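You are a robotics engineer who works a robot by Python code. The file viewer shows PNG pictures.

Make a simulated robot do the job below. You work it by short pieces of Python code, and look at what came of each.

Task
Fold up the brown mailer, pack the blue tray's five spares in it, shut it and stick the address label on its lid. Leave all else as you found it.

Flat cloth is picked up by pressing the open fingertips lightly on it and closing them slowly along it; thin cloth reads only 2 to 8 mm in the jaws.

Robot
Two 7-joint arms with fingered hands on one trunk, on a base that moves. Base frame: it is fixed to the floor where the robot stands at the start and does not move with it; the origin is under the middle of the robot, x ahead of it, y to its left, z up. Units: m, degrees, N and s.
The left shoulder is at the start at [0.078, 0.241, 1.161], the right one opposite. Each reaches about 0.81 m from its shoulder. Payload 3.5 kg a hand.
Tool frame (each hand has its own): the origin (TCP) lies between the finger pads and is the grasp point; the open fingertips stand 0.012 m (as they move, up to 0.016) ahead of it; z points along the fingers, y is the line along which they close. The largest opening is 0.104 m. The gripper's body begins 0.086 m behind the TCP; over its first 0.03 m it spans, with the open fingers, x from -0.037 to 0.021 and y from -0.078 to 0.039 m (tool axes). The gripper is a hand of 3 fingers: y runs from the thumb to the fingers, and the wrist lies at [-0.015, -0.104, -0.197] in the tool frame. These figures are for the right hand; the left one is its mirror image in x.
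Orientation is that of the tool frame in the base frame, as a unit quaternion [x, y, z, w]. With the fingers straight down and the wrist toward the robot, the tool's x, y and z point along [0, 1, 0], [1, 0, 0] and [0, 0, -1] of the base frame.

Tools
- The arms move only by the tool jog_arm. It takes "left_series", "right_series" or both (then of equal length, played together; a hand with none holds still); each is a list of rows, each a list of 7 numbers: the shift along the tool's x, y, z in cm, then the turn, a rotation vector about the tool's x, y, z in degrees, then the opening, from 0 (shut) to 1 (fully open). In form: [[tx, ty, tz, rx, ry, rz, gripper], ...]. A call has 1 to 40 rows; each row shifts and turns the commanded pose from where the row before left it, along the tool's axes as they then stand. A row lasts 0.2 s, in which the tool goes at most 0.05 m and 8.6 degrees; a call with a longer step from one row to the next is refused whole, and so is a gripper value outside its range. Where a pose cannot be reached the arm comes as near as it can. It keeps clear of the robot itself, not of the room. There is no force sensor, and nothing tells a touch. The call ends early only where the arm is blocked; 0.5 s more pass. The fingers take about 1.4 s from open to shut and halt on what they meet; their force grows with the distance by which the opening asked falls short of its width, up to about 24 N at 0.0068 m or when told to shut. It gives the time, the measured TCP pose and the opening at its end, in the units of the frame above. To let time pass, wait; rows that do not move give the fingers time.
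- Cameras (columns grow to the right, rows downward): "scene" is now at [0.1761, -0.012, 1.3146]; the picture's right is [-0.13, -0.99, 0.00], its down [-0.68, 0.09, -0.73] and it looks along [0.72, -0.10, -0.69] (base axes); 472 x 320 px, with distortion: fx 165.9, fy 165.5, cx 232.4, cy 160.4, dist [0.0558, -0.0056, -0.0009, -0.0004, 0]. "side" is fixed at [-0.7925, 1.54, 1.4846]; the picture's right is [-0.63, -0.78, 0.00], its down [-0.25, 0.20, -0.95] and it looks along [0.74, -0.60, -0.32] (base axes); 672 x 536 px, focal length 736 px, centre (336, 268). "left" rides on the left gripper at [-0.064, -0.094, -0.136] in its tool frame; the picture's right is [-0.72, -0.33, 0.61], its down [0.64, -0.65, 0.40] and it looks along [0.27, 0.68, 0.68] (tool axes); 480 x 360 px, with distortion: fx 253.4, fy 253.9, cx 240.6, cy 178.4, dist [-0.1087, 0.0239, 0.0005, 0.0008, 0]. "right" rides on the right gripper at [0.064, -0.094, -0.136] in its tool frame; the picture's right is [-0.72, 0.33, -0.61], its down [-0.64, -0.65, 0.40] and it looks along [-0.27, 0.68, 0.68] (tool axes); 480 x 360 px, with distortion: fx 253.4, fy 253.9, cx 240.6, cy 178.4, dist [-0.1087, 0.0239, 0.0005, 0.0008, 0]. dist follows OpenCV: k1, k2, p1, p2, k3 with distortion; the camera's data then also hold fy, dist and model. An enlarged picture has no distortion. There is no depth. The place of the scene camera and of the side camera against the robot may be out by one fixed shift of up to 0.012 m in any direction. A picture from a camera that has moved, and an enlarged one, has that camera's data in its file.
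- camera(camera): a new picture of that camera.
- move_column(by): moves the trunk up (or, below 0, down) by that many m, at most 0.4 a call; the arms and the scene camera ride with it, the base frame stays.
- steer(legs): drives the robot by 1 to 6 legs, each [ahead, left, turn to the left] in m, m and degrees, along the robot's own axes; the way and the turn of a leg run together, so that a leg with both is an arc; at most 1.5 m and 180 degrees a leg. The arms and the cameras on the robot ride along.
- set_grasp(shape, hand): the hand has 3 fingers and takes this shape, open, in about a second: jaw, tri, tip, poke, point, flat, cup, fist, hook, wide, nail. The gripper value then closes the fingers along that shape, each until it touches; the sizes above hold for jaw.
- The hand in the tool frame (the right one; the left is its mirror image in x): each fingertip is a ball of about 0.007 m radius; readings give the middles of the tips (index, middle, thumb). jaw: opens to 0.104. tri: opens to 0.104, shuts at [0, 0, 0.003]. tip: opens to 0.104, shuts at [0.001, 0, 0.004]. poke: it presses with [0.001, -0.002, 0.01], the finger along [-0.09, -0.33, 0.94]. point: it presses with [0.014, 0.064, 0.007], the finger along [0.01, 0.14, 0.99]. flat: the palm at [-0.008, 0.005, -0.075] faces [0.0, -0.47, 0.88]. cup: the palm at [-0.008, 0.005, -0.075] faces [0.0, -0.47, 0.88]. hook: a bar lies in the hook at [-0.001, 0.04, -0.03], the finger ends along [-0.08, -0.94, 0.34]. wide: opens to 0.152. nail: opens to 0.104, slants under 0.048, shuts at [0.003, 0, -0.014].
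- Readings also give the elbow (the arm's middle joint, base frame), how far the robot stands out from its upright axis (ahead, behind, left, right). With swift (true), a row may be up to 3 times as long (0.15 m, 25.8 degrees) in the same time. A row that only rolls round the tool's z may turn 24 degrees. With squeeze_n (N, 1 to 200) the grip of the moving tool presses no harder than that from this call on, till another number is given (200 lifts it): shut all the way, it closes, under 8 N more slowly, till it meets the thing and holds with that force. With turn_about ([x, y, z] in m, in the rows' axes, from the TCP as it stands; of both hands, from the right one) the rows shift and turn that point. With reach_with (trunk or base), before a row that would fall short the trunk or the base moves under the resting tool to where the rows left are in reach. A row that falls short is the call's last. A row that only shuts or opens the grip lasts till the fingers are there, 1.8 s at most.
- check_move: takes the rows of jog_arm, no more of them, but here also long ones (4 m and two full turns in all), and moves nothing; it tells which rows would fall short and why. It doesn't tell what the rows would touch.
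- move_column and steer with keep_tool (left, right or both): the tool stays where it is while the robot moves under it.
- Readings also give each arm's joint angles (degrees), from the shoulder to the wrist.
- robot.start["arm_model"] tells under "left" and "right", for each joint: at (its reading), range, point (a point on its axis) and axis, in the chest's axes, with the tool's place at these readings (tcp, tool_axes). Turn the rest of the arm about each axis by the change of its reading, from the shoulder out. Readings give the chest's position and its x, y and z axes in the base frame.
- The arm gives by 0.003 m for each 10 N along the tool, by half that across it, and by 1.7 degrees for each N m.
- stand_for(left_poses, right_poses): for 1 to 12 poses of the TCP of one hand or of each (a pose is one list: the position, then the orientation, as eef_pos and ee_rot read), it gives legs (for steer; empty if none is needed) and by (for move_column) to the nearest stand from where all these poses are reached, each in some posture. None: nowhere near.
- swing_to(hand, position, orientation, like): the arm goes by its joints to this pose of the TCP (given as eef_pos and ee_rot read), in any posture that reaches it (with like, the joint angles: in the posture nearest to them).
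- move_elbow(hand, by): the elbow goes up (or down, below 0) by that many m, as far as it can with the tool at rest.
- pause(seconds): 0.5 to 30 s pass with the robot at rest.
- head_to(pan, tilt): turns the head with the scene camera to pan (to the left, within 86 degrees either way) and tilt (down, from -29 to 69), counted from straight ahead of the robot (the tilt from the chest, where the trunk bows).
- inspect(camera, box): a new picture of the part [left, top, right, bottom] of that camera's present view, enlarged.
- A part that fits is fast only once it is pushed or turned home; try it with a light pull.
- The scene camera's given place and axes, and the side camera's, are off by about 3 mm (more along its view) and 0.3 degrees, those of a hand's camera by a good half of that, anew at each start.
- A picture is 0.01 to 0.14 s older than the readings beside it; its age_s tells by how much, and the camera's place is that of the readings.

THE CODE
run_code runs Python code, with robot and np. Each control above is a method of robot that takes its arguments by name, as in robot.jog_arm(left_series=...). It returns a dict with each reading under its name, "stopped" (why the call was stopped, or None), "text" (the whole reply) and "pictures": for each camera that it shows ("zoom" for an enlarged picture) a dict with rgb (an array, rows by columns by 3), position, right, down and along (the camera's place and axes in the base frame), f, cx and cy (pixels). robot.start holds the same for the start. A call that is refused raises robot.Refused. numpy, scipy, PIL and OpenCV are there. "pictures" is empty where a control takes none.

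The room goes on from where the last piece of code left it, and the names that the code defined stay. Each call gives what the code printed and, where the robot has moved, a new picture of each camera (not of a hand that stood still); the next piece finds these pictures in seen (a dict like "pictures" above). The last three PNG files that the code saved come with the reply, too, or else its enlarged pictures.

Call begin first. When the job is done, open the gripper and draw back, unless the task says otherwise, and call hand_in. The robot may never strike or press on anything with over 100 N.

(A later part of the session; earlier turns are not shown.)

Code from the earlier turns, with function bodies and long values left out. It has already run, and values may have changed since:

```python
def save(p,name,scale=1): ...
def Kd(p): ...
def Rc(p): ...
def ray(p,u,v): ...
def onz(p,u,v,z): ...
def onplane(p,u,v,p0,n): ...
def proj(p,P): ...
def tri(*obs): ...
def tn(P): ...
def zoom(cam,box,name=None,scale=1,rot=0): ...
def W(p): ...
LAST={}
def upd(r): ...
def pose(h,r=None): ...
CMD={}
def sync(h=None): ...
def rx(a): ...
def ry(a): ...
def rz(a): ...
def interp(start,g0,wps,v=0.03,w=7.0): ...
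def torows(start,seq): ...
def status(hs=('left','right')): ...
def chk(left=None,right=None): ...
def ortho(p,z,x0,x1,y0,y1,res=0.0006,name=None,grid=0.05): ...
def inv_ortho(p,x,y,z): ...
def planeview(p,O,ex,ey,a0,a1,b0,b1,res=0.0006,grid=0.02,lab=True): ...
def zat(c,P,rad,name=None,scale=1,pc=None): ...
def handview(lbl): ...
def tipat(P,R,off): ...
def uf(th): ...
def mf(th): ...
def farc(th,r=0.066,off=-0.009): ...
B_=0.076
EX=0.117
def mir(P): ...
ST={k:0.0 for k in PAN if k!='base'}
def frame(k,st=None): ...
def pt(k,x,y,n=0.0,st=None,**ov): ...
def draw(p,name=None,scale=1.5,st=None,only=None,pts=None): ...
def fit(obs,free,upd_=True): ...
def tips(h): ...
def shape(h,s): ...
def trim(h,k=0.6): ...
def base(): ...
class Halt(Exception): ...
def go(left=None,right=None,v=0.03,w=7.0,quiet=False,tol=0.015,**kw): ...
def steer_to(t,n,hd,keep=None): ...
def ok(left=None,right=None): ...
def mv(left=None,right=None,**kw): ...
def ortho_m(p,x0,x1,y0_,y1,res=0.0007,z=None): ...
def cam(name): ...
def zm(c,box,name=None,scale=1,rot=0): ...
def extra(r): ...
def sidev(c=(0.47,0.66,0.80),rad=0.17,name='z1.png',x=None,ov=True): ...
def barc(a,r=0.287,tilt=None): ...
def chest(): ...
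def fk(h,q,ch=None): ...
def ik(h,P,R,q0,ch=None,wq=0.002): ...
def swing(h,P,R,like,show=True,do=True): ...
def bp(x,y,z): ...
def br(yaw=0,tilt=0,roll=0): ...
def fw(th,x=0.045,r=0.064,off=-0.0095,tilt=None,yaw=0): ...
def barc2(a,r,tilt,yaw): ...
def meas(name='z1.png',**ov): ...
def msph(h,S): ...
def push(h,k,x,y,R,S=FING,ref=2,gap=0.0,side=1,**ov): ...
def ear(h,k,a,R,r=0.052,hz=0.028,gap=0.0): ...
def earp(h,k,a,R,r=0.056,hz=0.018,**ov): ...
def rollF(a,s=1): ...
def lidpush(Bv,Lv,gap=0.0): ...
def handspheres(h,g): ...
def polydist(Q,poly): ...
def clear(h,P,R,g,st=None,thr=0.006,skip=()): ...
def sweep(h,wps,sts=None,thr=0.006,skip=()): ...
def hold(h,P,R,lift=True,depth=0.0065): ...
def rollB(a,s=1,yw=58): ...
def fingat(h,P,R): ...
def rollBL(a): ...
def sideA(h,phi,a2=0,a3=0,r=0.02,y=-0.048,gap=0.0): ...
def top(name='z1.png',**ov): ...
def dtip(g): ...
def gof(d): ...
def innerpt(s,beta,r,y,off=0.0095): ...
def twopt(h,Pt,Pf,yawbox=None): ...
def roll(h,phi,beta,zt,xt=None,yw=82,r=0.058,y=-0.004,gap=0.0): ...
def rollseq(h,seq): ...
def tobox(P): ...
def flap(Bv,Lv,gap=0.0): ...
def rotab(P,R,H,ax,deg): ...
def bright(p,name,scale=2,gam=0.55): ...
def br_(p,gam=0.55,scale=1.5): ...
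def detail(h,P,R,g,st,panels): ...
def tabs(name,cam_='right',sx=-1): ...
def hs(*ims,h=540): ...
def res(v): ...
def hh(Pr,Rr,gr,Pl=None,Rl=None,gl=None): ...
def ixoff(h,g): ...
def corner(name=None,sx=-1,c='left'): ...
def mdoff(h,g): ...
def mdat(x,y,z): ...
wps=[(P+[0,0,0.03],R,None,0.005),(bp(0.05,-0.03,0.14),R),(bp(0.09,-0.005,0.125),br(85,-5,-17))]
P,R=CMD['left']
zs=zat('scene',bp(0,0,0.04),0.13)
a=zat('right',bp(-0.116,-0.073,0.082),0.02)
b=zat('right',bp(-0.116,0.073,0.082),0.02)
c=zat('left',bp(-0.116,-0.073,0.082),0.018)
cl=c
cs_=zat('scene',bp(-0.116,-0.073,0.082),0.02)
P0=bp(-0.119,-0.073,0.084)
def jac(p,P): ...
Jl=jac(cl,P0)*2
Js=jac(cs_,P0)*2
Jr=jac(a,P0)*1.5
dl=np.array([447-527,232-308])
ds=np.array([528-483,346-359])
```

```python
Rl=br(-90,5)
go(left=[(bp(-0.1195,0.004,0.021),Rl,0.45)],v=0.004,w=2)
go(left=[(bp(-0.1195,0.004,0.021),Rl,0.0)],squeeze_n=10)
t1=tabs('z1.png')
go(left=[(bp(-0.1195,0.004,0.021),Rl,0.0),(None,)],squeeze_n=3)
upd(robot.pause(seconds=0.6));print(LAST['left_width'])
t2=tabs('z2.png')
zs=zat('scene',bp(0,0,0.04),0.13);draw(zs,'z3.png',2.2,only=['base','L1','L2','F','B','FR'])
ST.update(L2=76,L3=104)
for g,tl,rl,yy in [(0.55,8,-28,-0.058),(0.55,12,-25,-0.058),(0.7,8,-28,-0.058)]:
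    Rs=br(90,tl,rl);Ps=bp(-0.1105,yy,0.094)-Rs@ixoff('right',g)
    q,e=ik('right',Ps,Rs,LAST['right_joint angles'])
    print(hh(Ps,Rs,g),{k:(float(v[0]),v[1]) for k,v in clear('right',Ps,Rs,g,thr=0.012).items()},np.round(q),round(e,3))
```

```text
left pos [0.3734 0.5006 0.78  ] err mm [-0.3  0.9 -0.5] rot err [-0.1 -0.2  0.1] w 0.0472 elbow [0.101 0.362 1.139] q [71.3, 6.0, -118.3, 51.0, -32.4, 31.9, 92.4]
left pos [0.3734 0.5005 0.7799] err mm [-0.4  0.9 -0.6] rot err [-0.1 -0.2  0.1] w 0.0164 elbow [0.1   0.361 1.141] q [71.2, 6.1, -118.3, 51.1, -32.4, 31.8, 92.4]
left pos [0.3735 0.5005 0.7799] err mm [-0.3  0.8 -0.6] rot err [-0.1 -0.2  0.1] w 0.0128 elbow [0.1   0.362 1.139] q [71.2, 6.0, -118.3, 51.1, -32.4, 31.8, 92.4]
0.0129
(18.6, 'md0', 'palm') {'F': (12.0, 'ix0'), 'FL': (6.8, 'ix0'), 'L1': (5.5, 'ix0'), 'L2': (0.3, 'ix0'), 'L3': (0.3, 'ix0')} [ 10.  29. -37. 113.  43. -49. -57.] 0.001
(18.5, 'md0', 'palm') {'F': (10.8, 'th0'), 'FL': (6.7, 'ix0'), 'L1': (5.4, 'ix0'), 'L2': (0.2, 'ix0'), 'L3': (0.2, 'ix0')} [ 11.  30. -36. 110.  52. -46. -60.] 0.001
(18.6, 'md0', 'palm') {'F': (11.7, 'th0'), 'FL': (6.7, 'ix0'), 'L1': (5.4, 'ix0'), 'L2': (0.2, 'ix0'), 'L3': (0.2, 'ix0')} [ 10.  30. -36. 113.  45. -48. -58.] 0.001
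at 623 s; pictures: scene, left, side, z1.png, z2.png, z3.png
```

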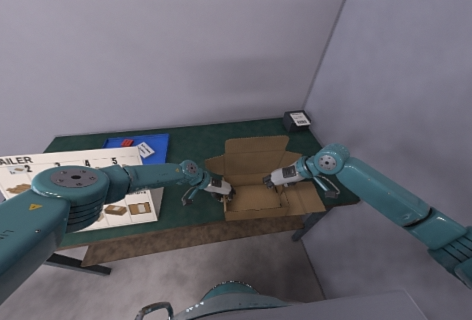

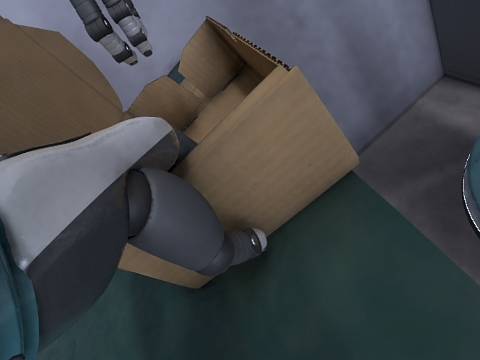

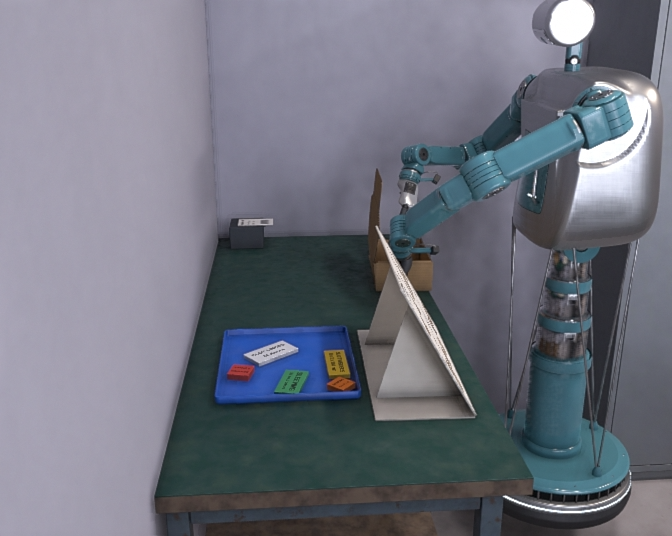

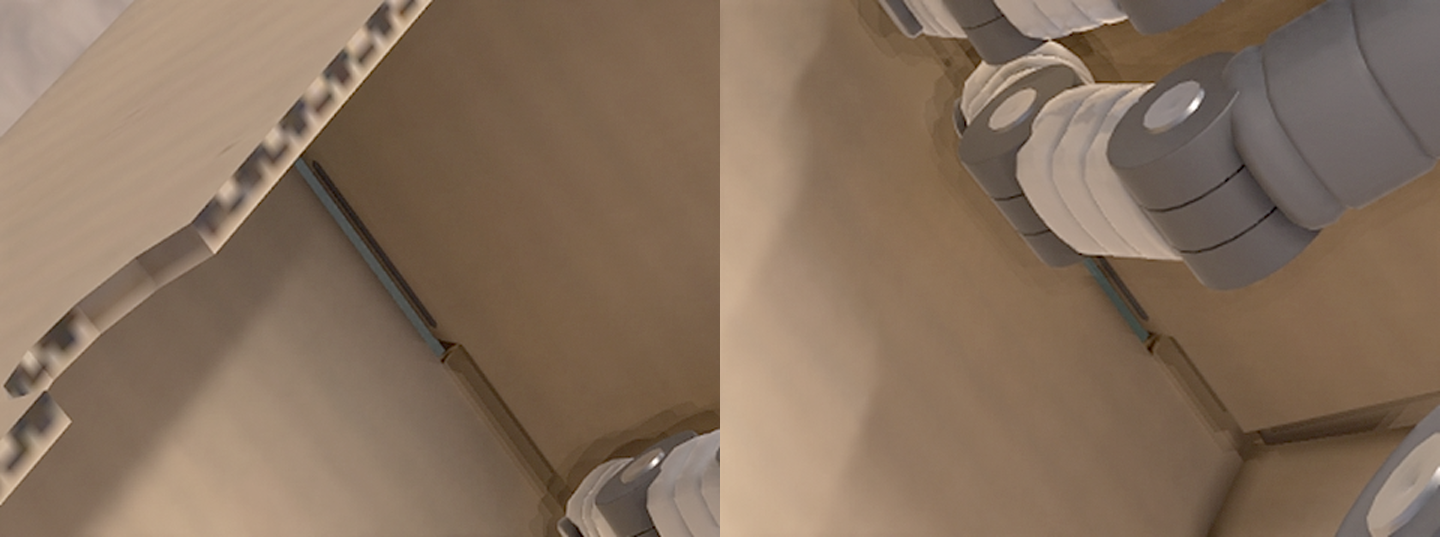

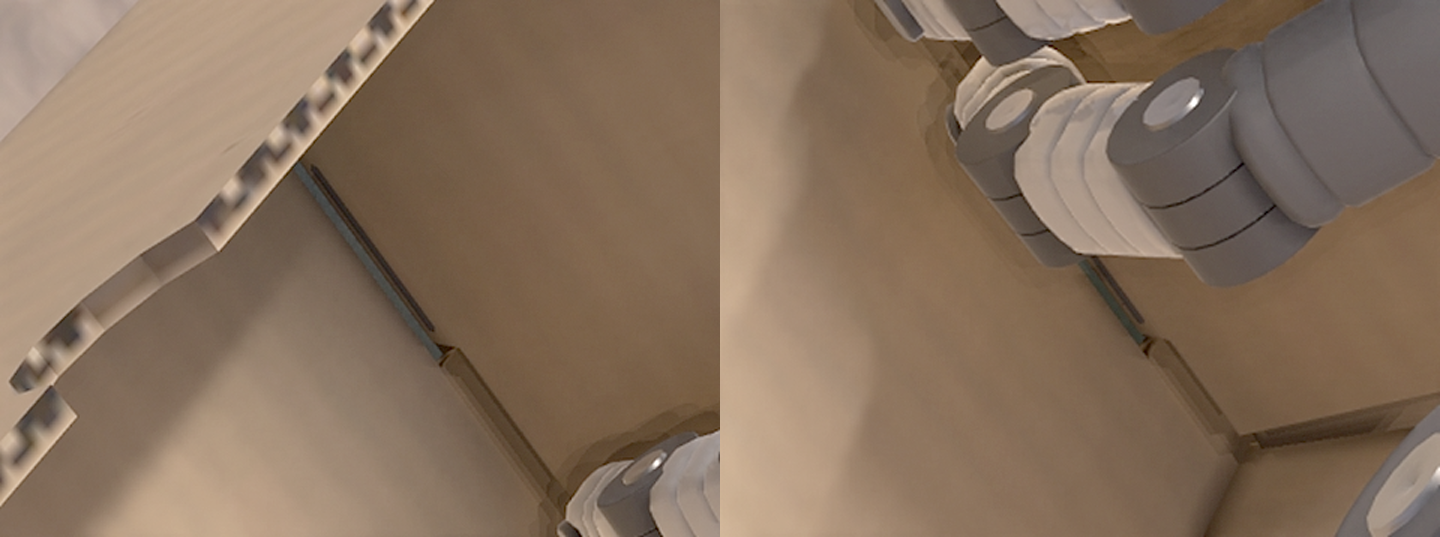

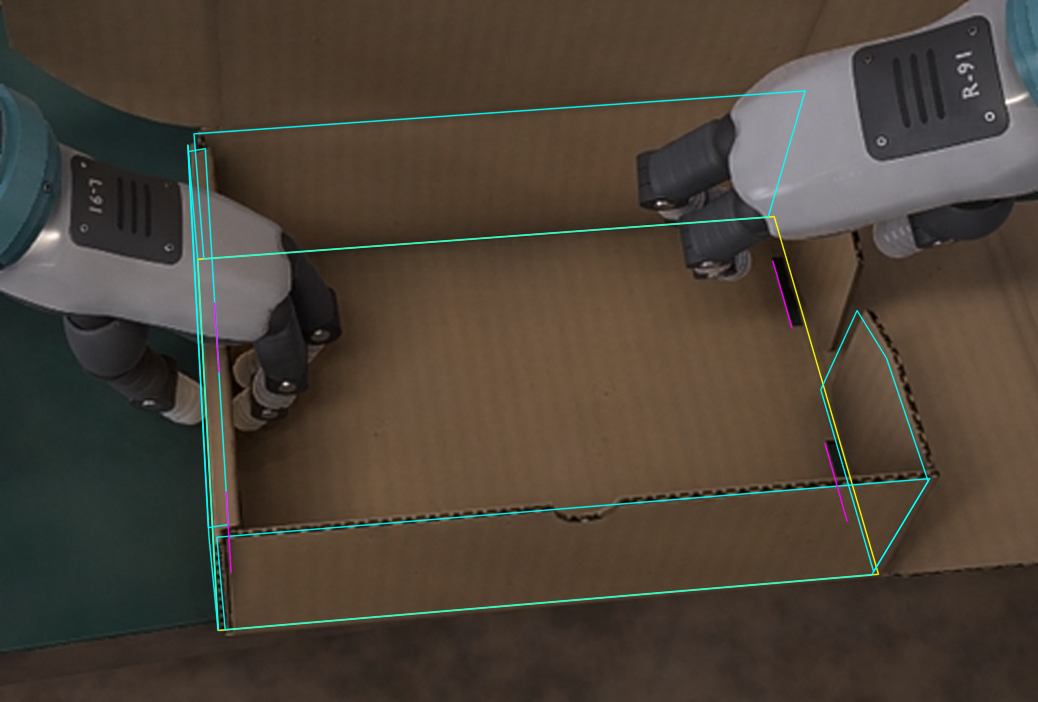

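```python
P,R=CMD['left'];go(left=[(P+[0,0,-0.003],R)],v=0.0015)
t1=tabs('z1.png')
ST.update(x=ST['x']+0.002,y=ST['y']-0.001)
g=0.55;Rs=br(90,8,-27);Ps=bp(-0.1105,-0.055,0.094)-Rs@ixoff('right',g)
wps=[(bp(0.05,-0.03,0.15),Rs,g),(Ps+[0.03,0,0.022],Rs,g),(Ps+[0,0,0.004],Rs,g,0.01)]
sweep('right',wps,thr=0.012)
mv(right=wps)
def tipc(h,g): return pose(h)[0]+pose(h)[1]@ixoff(h,g)
zs=zat('scene',bp(-0.11,-0.05,0.08),0.035);draw(zs,'z2.png',2,only=['L1','L2','F'],pts=[tipc('right',g)])
zl=zat('left',bp(-0.116,-0.056,0.09),0.035);draw(zl,'z3.png',2,only=['L1','L2','F'],pts=[tipc('right',g),tipc('right',g)-[0,0,0.0075]])
```

```text
left pos [0.374  0.4993 0.7783] err mm [ 0.2 -0.4  0.8] rot err [-0.1 -0.2  0.1] w 0.0123 elbow [0.101 0.357 1.138] q [70.8, 5.8, -118.0, 50.1, -32.3, 32.1, 91.8]
sweep right {'L2': (4.0, 'ix0', 19), 'L3': (4.0, 'ix0', 19), 'FL': (10.5, 'ix0', 19), 'L1': (8.5, 'ix0', 19)}
right pos [0.4154 0.4417 0.8584] err mm [-1.7  0.4  0.4] rot err [ 0.1 -0.3 -0.1] w 0.0556 elbow [0.716 0.143 1.003] q [11.0, 28.4, -35.9, 113.4, 43.8, -51.1, -56.6]
at 626 s; pictures: scene, right, side, z1.png, z2.png, z3.png
```

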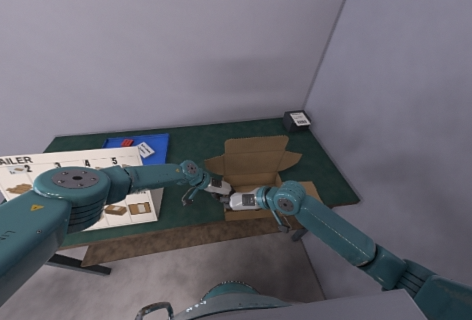

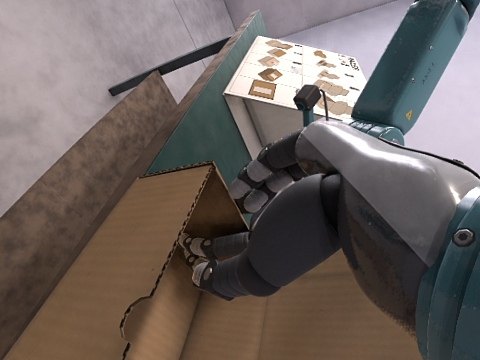

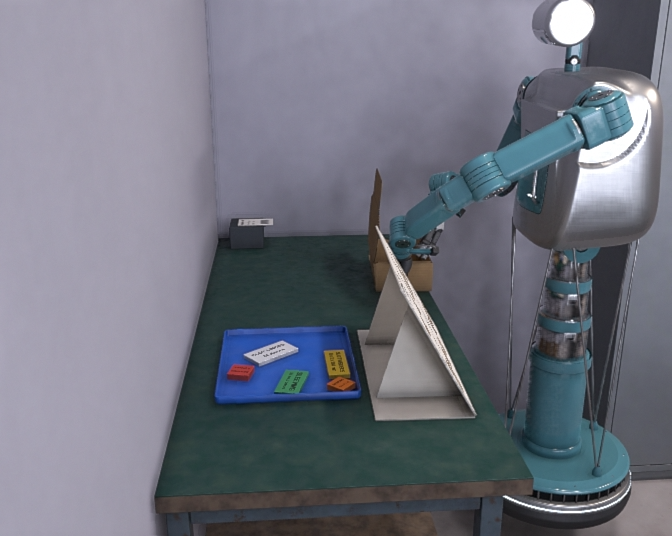

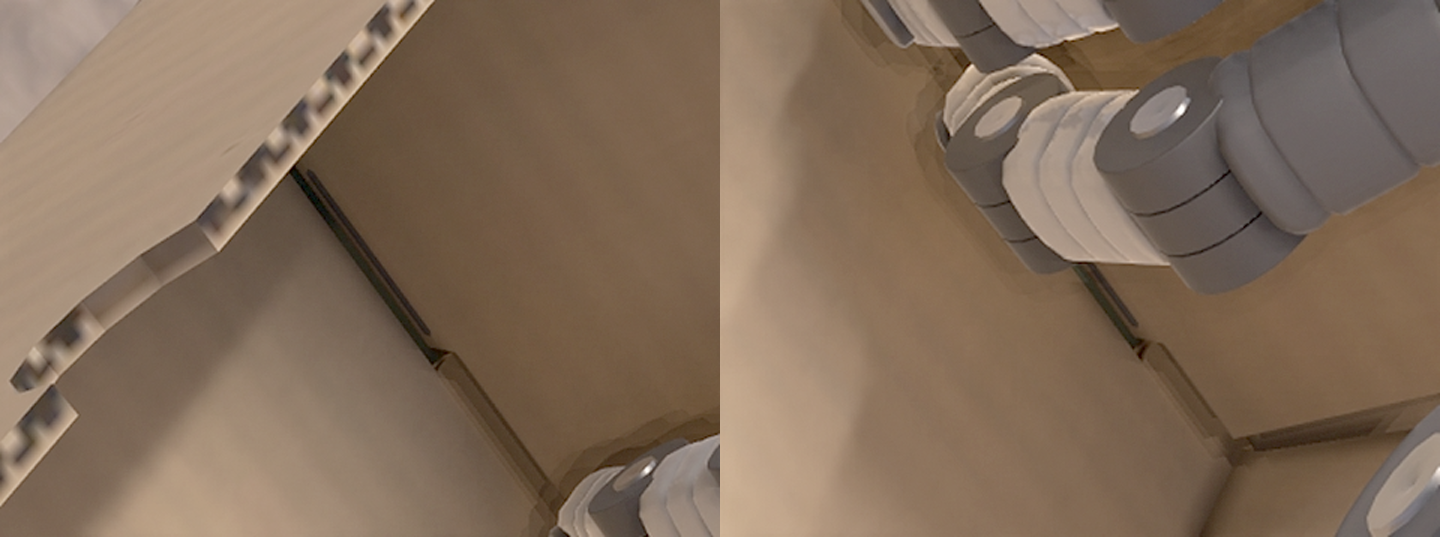

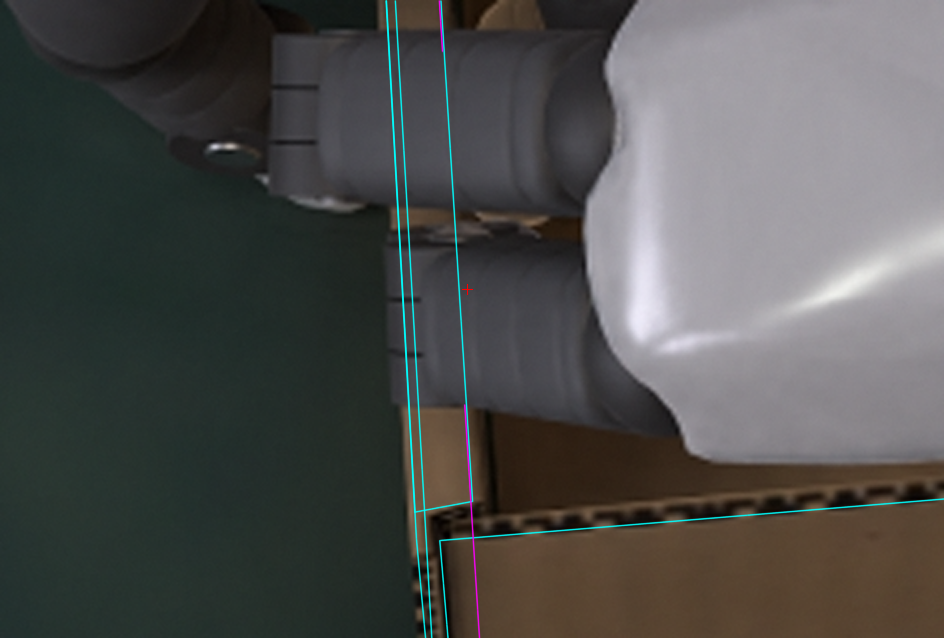

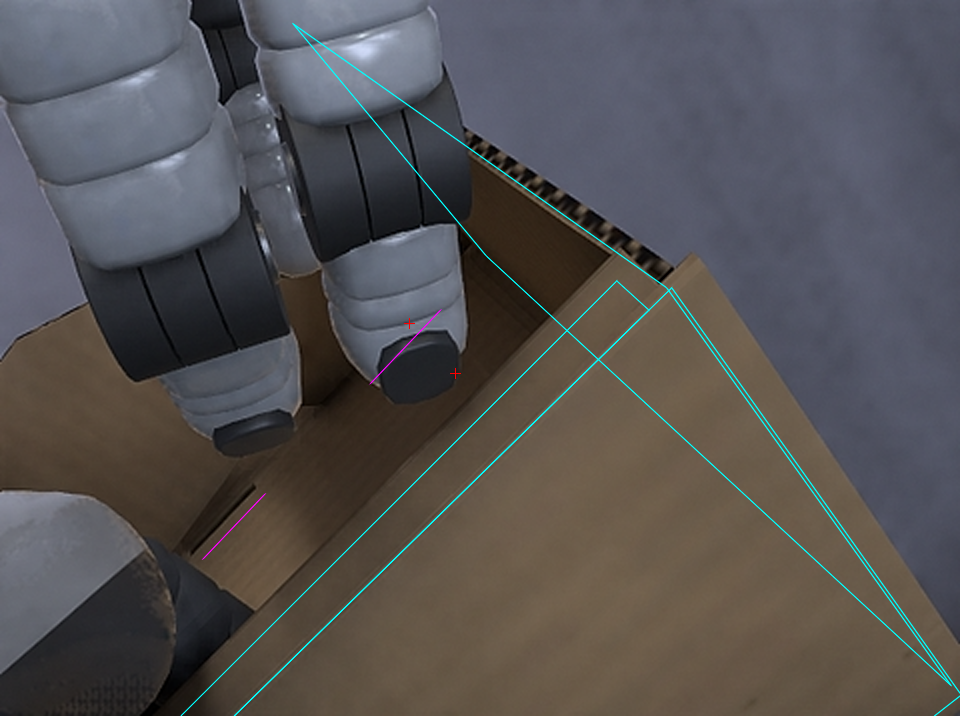

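```python
def two():
    a=zat('left',bp(-0.116,-0.062,0.085),0.022);b=zat('right',bp(-0.116,-0.062,0.085),0.022)
    return hs(br_(a,0.7),br_(b,0.7),h=400)
P,R=CMD['right'];go(right=[(P+[0.002,0,-0.003],R)],v=0.003)
ims=[two()]
for dz in (0.003,0.003,0.003):
    P,R=CMD['right'];go(right=[(P+[0.0004,0,-dz],R)],v=0.0015);ims.append(two())
    if pose('right')[0][2]-CMD['right'][0][2]>0.007: break
w=min(i.shape[1] for i in ims);ims=[i[:,:w] for i in ims]
save(np.vstack(ims[:2]),'z1.png');save(np.vstack(ims[2:]),'z2.png')
print(LAST['left_width']);status(['left'])
```

```text
right pos [0.4194 0.4418 0.8551] err mm [0.3 0.5 0.1] rot err [ 0.1 -0.3 -0.1] w 0.0556 elbow [0.719 0.143 1.005] q [10.9, 28.8, -35.9, 112.7, 44.5, -50.3, -57.2]
right pos [0.4185 0.4417 0.8526] err mm [-1.   0.4  0.6] rot err [ 0.1 -0.3 -0.1] w 0.0556 elbow [0.719 0.143 1.005] q [10.9, 28.8, -36.0, 112.3, 44.6, -49.9, -57.6]
right pos [0.417  0.4413 0.85  ] err mm [-2.9  0.1  1. ] rot err [ 0.1 -0.1 -0.1] w 0.0566 elbow [0.715 0.138 1.003] q [10.8, 28.7, -36.2, 111.8, 44.8, -49.4, -58.0]
right pos [0.4194 0.4406 0.8462] err mm [-0.9 -0.7  0.2] rot err [ 0.1 -0.1 -0.1] w 0.0568 elbow [0.717 0.139 1.003] q [10.7, 28.8, -36.3, 111.2, 45.1, -48.8, -58.5]
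0.0103
left pos [0.3734 0.4994 0.7781] err mm [-0.3 -0.3  0.6] rot err [-0.1 -0.2  0.1] w 0.0103 elbow [0.102 0.364 1.135] q [70.9, 5.9, -118.1, 50.4, -32.4, 32.1, 92.0]
at 630 s; pictures: scene, right, side, z1.png, z2.png
```

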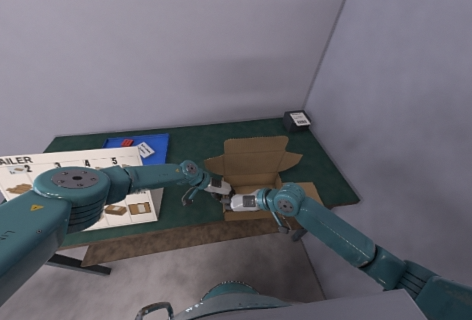

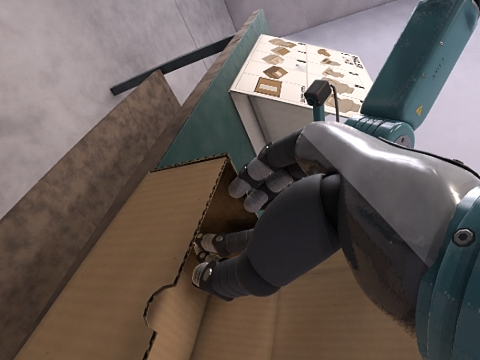

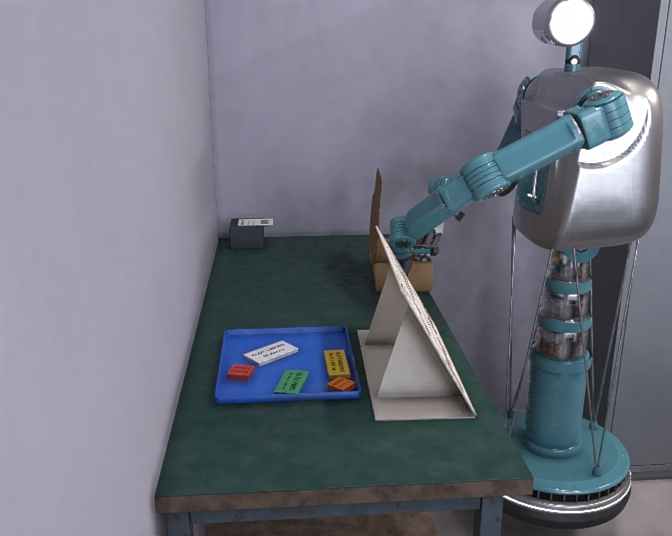

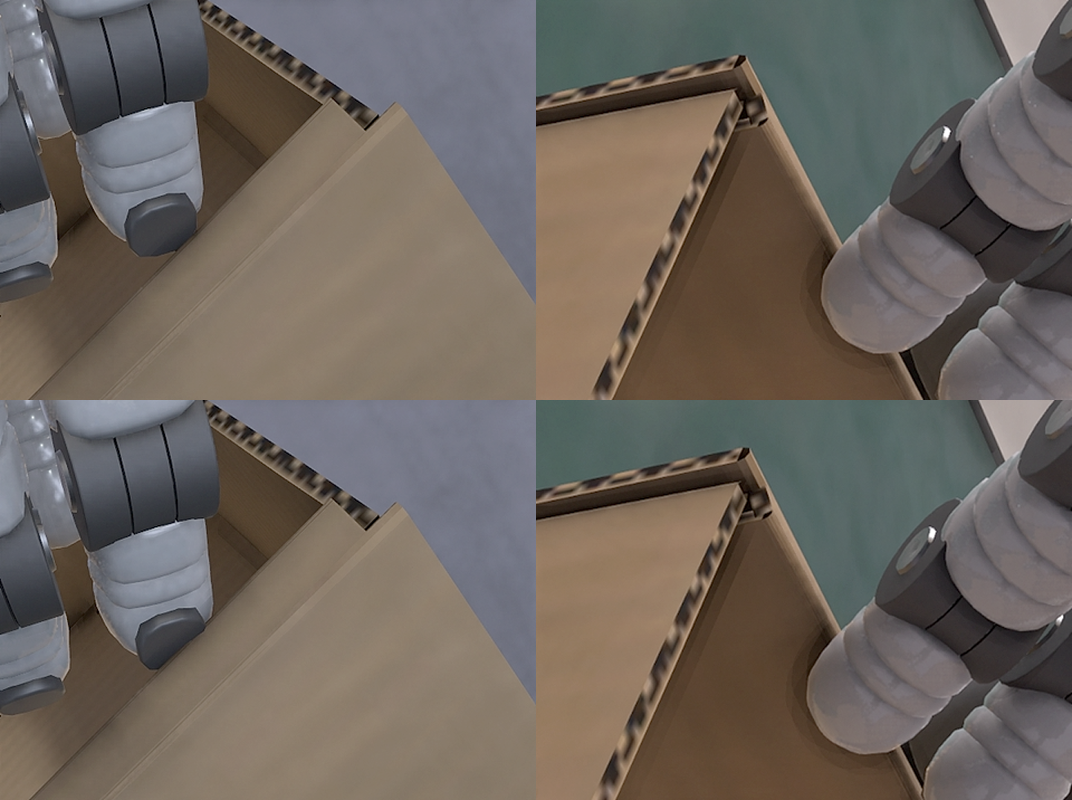

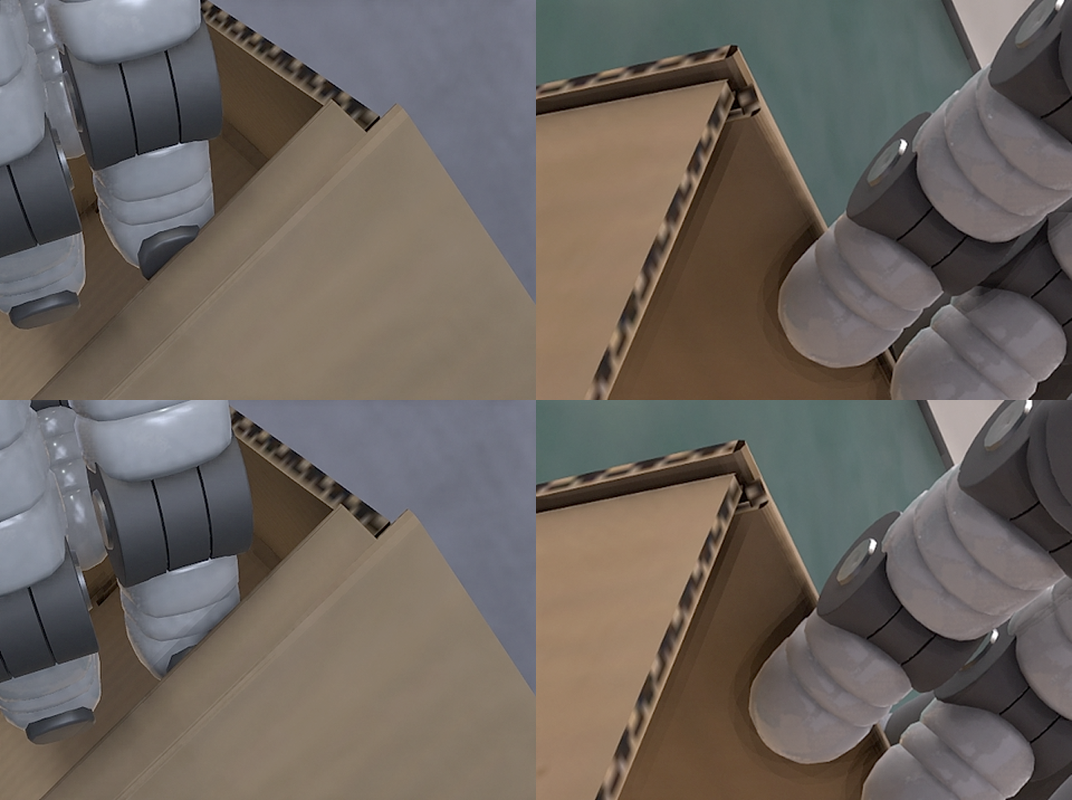

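```python
P,R=CMD['right'];go(right=[(P+[0.002,0,0.016],R)],v=0.005,quiet=True)
g=0.55;Rs=br(90,14,-27);Ps=bp(-0.1128,-0.055,0.094)-Rs@ixoff('right',g)
go(right=[(Ps+[0,0,0.005],Rs)],v=0.004,w=3,quiet=True);trim('right',0.7)
go(right=[(Ps+[0,0,0.001],Rs)],v=0.002)
ims=[two()]
for dz in (0.003,0.003,0.003):
    P,R=CMD['right'];go(right=[(P+[0.0002,0,-dz],R)],v=0.0015);ims.append(two())
    if pose('right')[0][2]-CMD['right'][0][2]>0.007: break
w=min(i.shape[1] for i in ims);ims=[i[:,:w] for i in ims]
save(np.vstack(ims[:2]),'z1.png');save(np.vstack(ims[2:]),'z2.png')
print(LAST['left_width']);status(['left'])
```

```text
right pos [0.4145 0.4419 0.8525] err mm [-0.2  0.5  1.2] rot err [ 0.3 -0.1 -0.1] w 0.0575 elbow [0.722 0.132 1.004] q [9.2, 29.9, -34.9, 110.0, 53.4, -43.2, -63.6]
right pos [0.4121 0.4415 0.8506] err mm [-2.7  0.1  2.3] rot err [-0.2  0.4  0.3] w 0.0575 elbow [0.723 0.135 1.006] q [9.7, 30.0, -35.3, 109.3, 54.9, -42.9, -64.4]
right pos [0.413  0.4425 0.8503] err mm [-2.   1.1  5. ] rot err [-0.1  0.7  0.4] w 0.0576 elbow [0.723 0.135 1.006] q [9.7, 30.1, -35.4, 108.9, 55.8, -42.1, -65.3]
right pos [0.4124 0.4414 0.8492] err mm [-2.9  0.1  6.9] rot err [0.1 1.3 0.3] w 0.0585 elbow [0.724 0.135 1.006] q [9.6, 30.2, -35.5, 108.5, 56.6, -41.5, -65.9]
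0.0108
left pos [0.3738 0.4991 0.7781] err mm [-0.  -0.6  0.6] rot err [-0.  -0.2  0.1] w 0.0108 elbow [0.103 0.36  1.133] q [70.7, 5.7, -118.0, 50.1, -32.3, 32.2, 91.8]
at 636 s; pictures: scene, right, side, z1.png, z2.png
```

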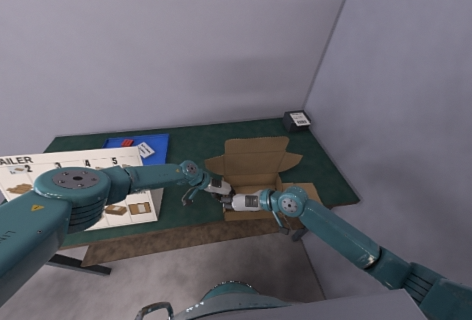

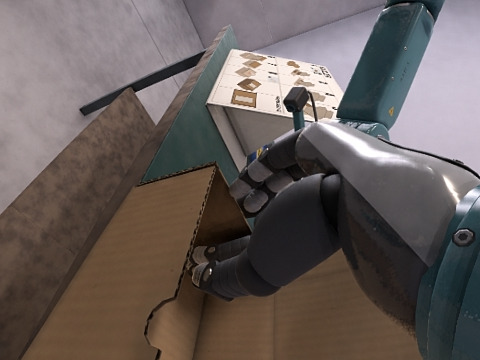

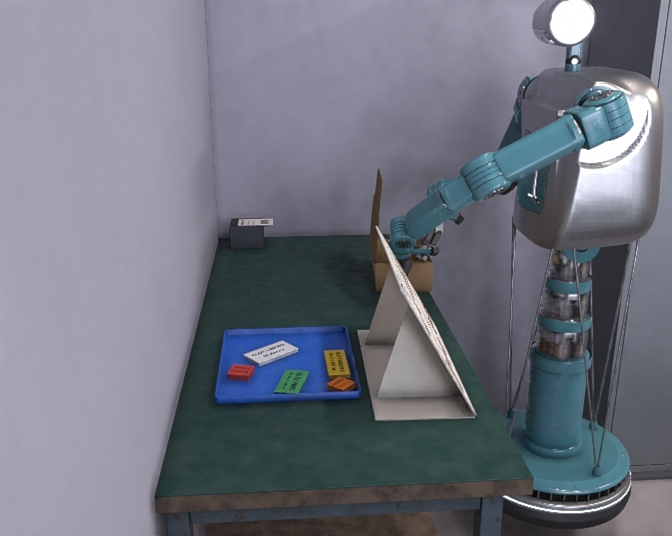

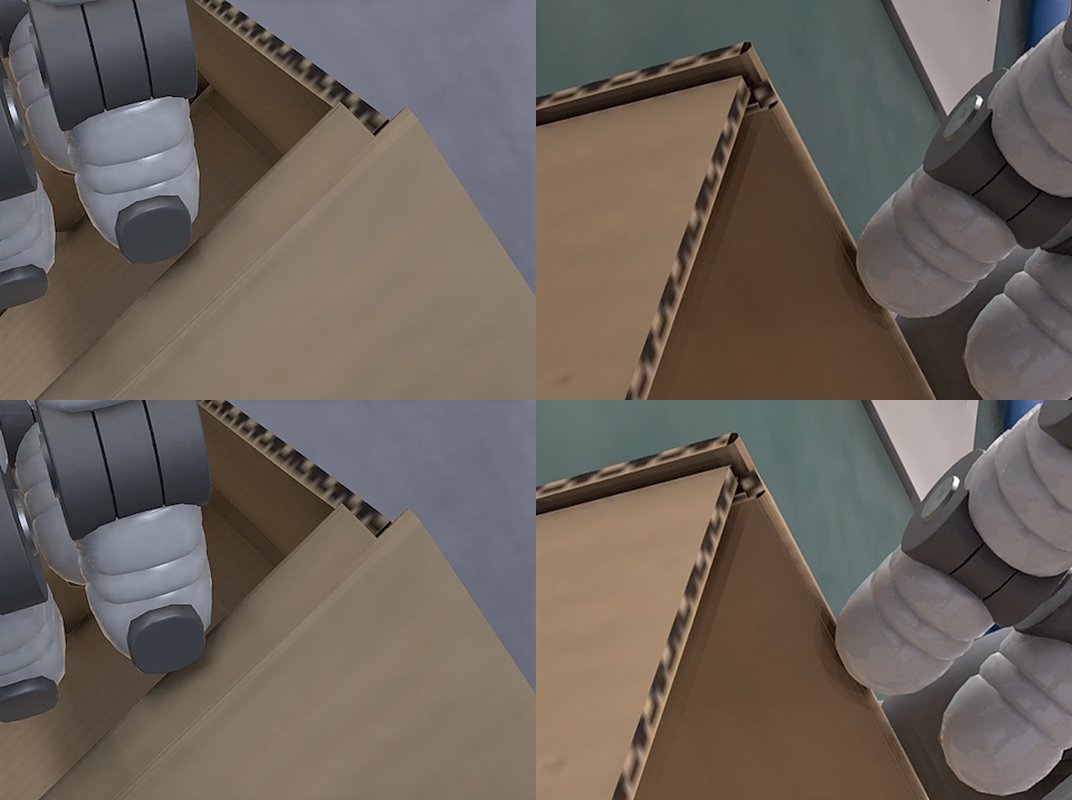

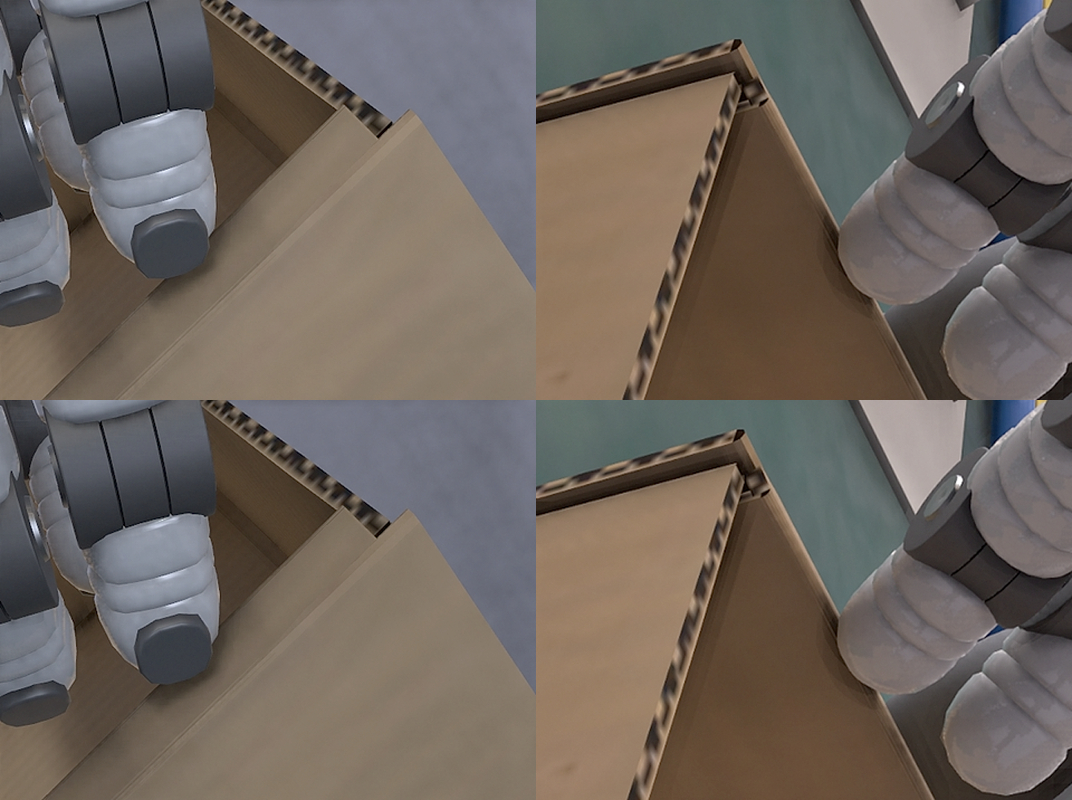

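```python
def backtab():
    a=zat('right',bp(-0.11,0.04,0.005),0.035);b=zat('scene',bp(-0.11,-0.03,0.02),0.045)
    return hs(br_(a,0.6),br_(b,0.7),h=450)
i1=backtab()
P,R=CMD['left'];go(left=[(P+[0.003,0,0.001],R,0.5)],squeeze_n=3)
upd(robot.pause(seconds=0.8))
i2=backtab()
w=min(i1.shape[1],i2.shape[1]);save(np.vstack([i1[:,:w],i2[:,:w]]),'z1.png');status()
```

```text
left pos [0.3778 0.4991 0.7792] err mm [ 1.  -0.6  0.7] rot err [-0.  -0.2 -0. ] w 0.0194 elbow [0.105 0.361 1.137] q [70.9, 5.3, -118.1, 49.9, -32.3, 32.2, 92.2]
left pos [0.3776 0.4994 0.7793] err mm [ 0.8 -0.2  0.8] rot err [-0.  -0.2 -0. ] w 0.0516 elbow [0.105 0.361 1.137] q [70.9, 5.3, -118.1, 49.9, -32.3, 32.2, 92.2]
right pos [0.4119 0.4424 0.8478] err mm [-3.4  1.   5.5] rot err [0.1 1.4 0.2] w 0.0573 elbow [0.724 0.135 1.006] q [9.6, 30.1, -35.5, 108.4, 56.5, -41.3, -65.9]
at 638 s; pictures: scene, left, side, z1.png
```

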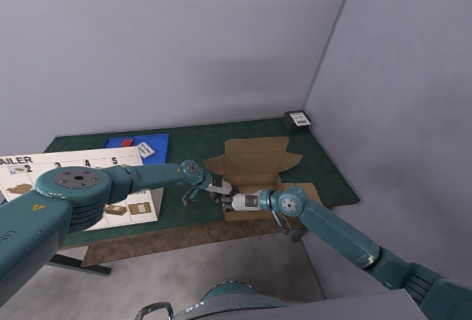

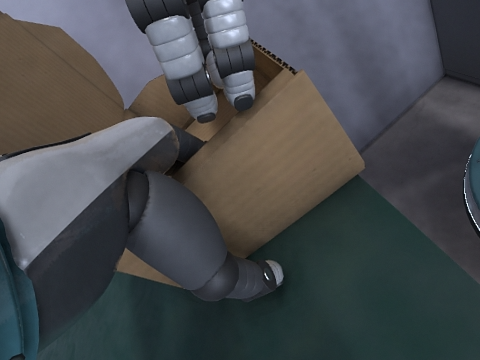

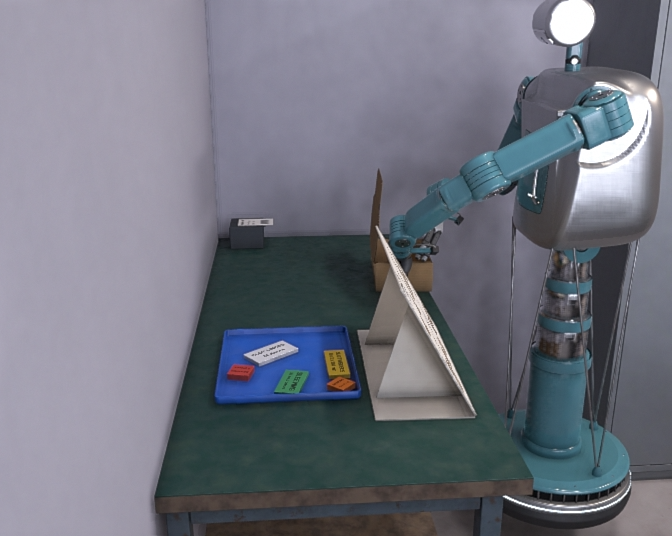

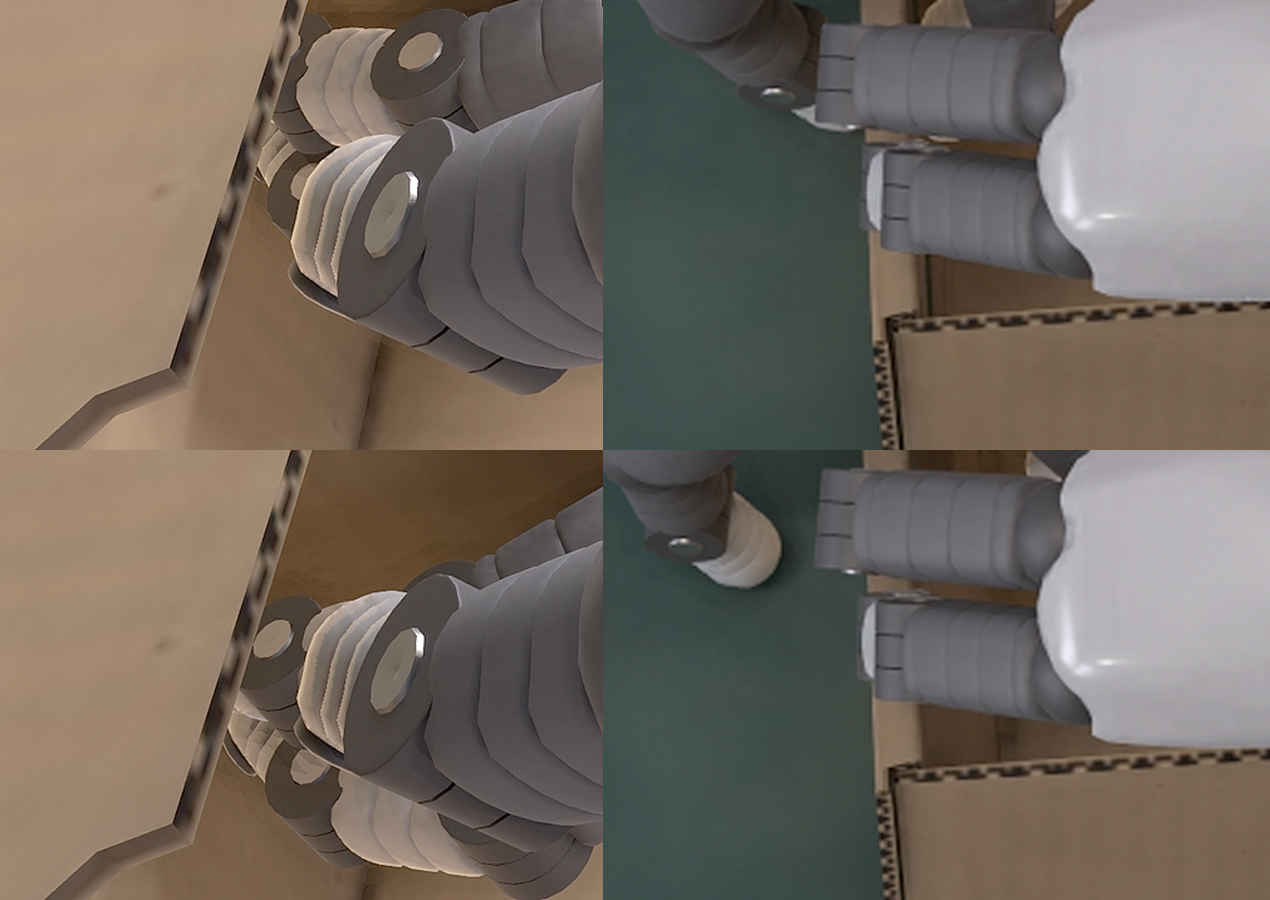

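```python
P,R=CMD['right']
wps=[(P+[0.001,0,0.03],R,None,0.005),(bp(0.05,-0.03,0.15),R),(bp(0.125,0.0,0.125),br(85,0,-17),0.4)]
sweep('right',wps,thr=0.008)
mv(right=wps)
ST.update(L2=76,L3=88)
zs=zat('scene',bp(0,0,0.04),0.13);draw(zs,'z1.png',2.2,only=['base','L1','L2','F','B','FR','BR'])
z2=zat('right',bp(0.115,0.02,0.04),0.09);draw(z2,'z2.png',2,only=['base','FR','BR','R1','F','B'])
```

```text
sweep right {'FL': (5.6, 'ix0', 0), 'L1': (4.0, 'ix0', 0), 'L2': (-0.9, 'ix0', 0), 'L3': (-0.9, 'ix0', 0)}
right pos [0.6193 0.482  0.8828] err mm [-0.4  1.  -1.7] rot err [ 0.1  0.3 -0. ] w 0.0425 elbow [0.818 0.164 1.089] q [19.5, 52.1, -26.5, 102.2, 78.5, -58.8, -68.9]
at 641 s; pictures: scene, right, side, z1.png, z2.png
```

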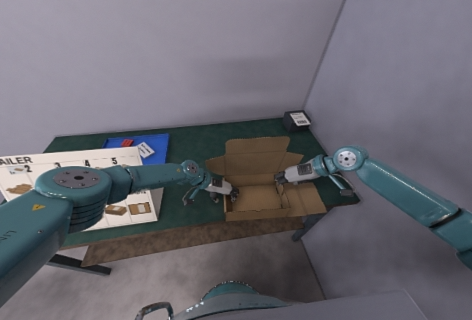

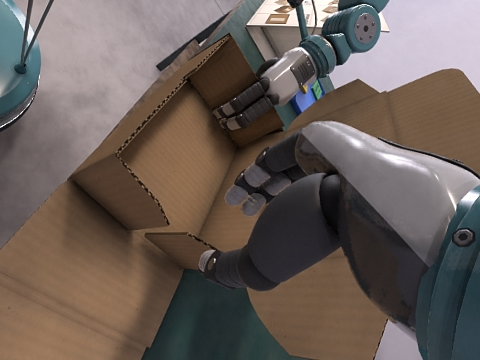

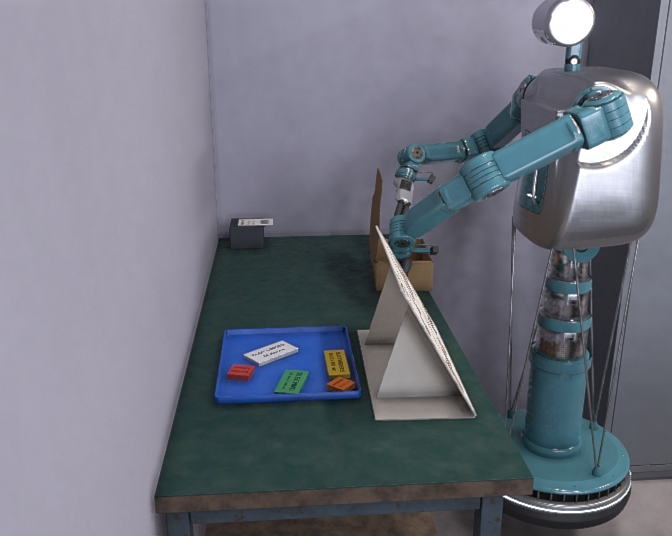

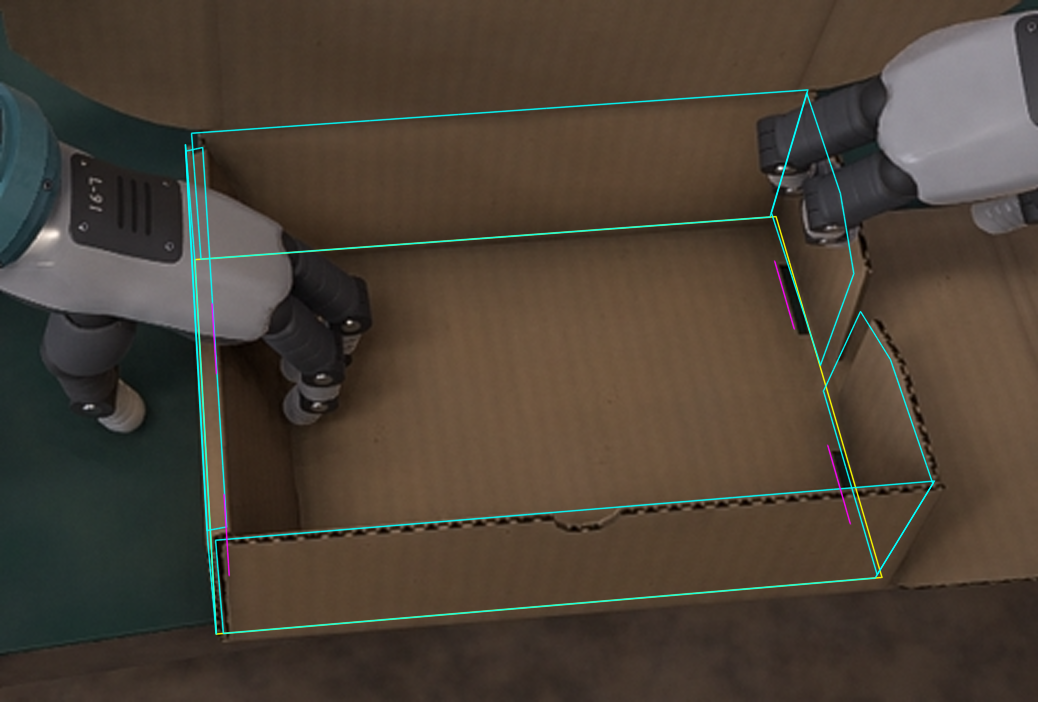

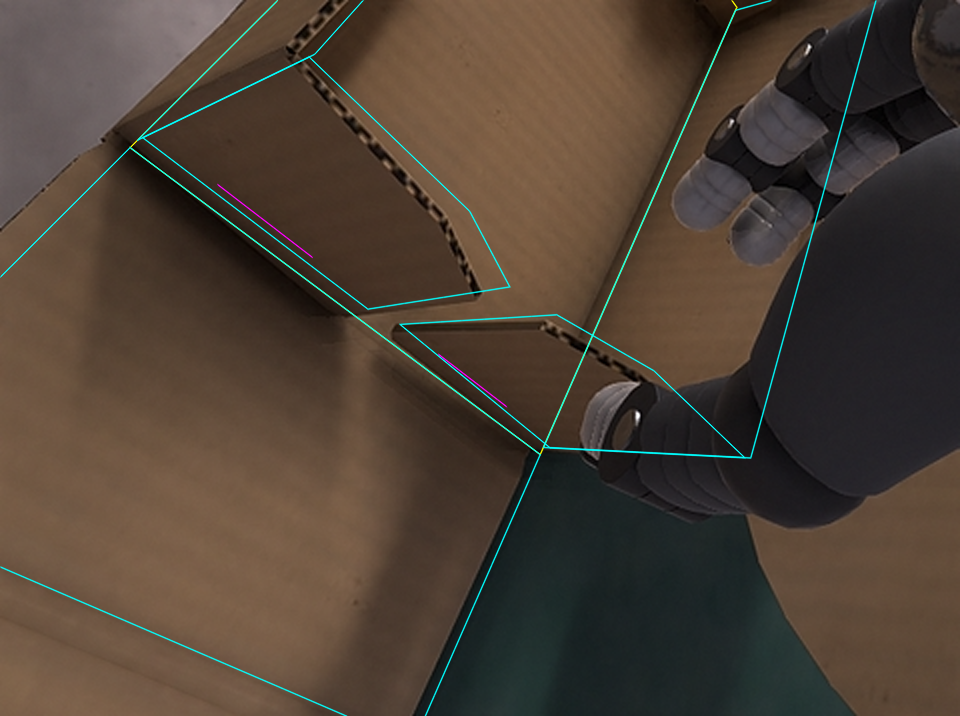

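```python
ST.update(x=ST['x']+0.0028,y=ST['y']-0.0025,B=85,BR=88,FR=88)
R=br(86,0,-17);Pe=pt('BR',EX+0.044,B_+0.052)
wps=[(Pe-R[:,2]*0.045,R,0.4),(Pe,R,0.4,0.012)]
sweep('right',wps,thr=0.008);mv(right=wps)
go(right=[(Pe,R,0.0)],squeeze_n=12);upd(robot.pause(seconds=0.5))
H0=bp(0,B_,0.002);ax=rz(ST['yaw'])@np.array([1.,0,0])
wps=[rotab(Pe,R,H0,ax,d) for d in (3,6.5)]
wps[-1]=(wps[-1][0]-[0,0,0.0015],wps[-1][1])
go(right=wps,v=0.002)
ST['B']=91
Rl=br(-90,0)
go(left=[(bp(-0.1195,0.004,0.022),Rl,0.45)],v=0.004,w=2)
go(left=[(bp(-0.1195,0.004,0.021),Rl,0.0)],squeeze_n=3)
upd(robot.pause(seconds=1.5));print(LAST['left_width'])
t1=tabs('z1.png')
zs=zat('scene',bp(0,0,0.04),0.13);draw(zs,'z2.png',2.2,only=['base','L1','L2','F','B','FR','BR'])
```

```text
sweep right {}
right pos [0.6171 0.5171 0.8179] err mm [-0.9  1.5  0.8] rot err [0.1 0.3 0.3] w 0.0428 elbow [0.781 0.193 1.059] q [24.8, 41.9, -30.7, 82.9, 79.0, -57.2, -83.2]
right pos [0.6171 0.5168 0.818 ] err mm [-1.   1.3  0.9] rot err [0.1 0.2 0.3] w 0.0017 elbow [0.781 0.193 1.059] q [24.7, 42.0, -30.7, 83.1, 78.9, -57.2, -83.1]
right pos [0.6157 0.51   0.8122] err mm [-2.   0.5  1.4] rot err [0.1 0.  0.1] w 0.0013 elbow [0.787 0.166 1.054] q [18.7, 43.4, -28.9, 87.9, 77.2, -49.6, -85.5]
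left pos [0.3784 0.4956 0.7821] err mm [-0.2 -0.5  0.6] rot err [ 0.3 -0.2  0.2] w 0.0469 elbow [0.115 0.366 1.155] q [75.2, 2.9, -124.8, 53.1, -34.3, 29.0, 100.6]
left pos [0.378  0.4961 0.7812] err mm [-0.5 -0.   0.7] rot err [ 0.1 -0.2  0.2] w 0.0187 elbow [0.114 0.366 1.154] q [75.1, 2.8, -124.8, 53.0, -34.3, 28.9, 100.5]
0.0182
at 653 s; pictures: scene, right, left, side, z1.png, z2.png
```

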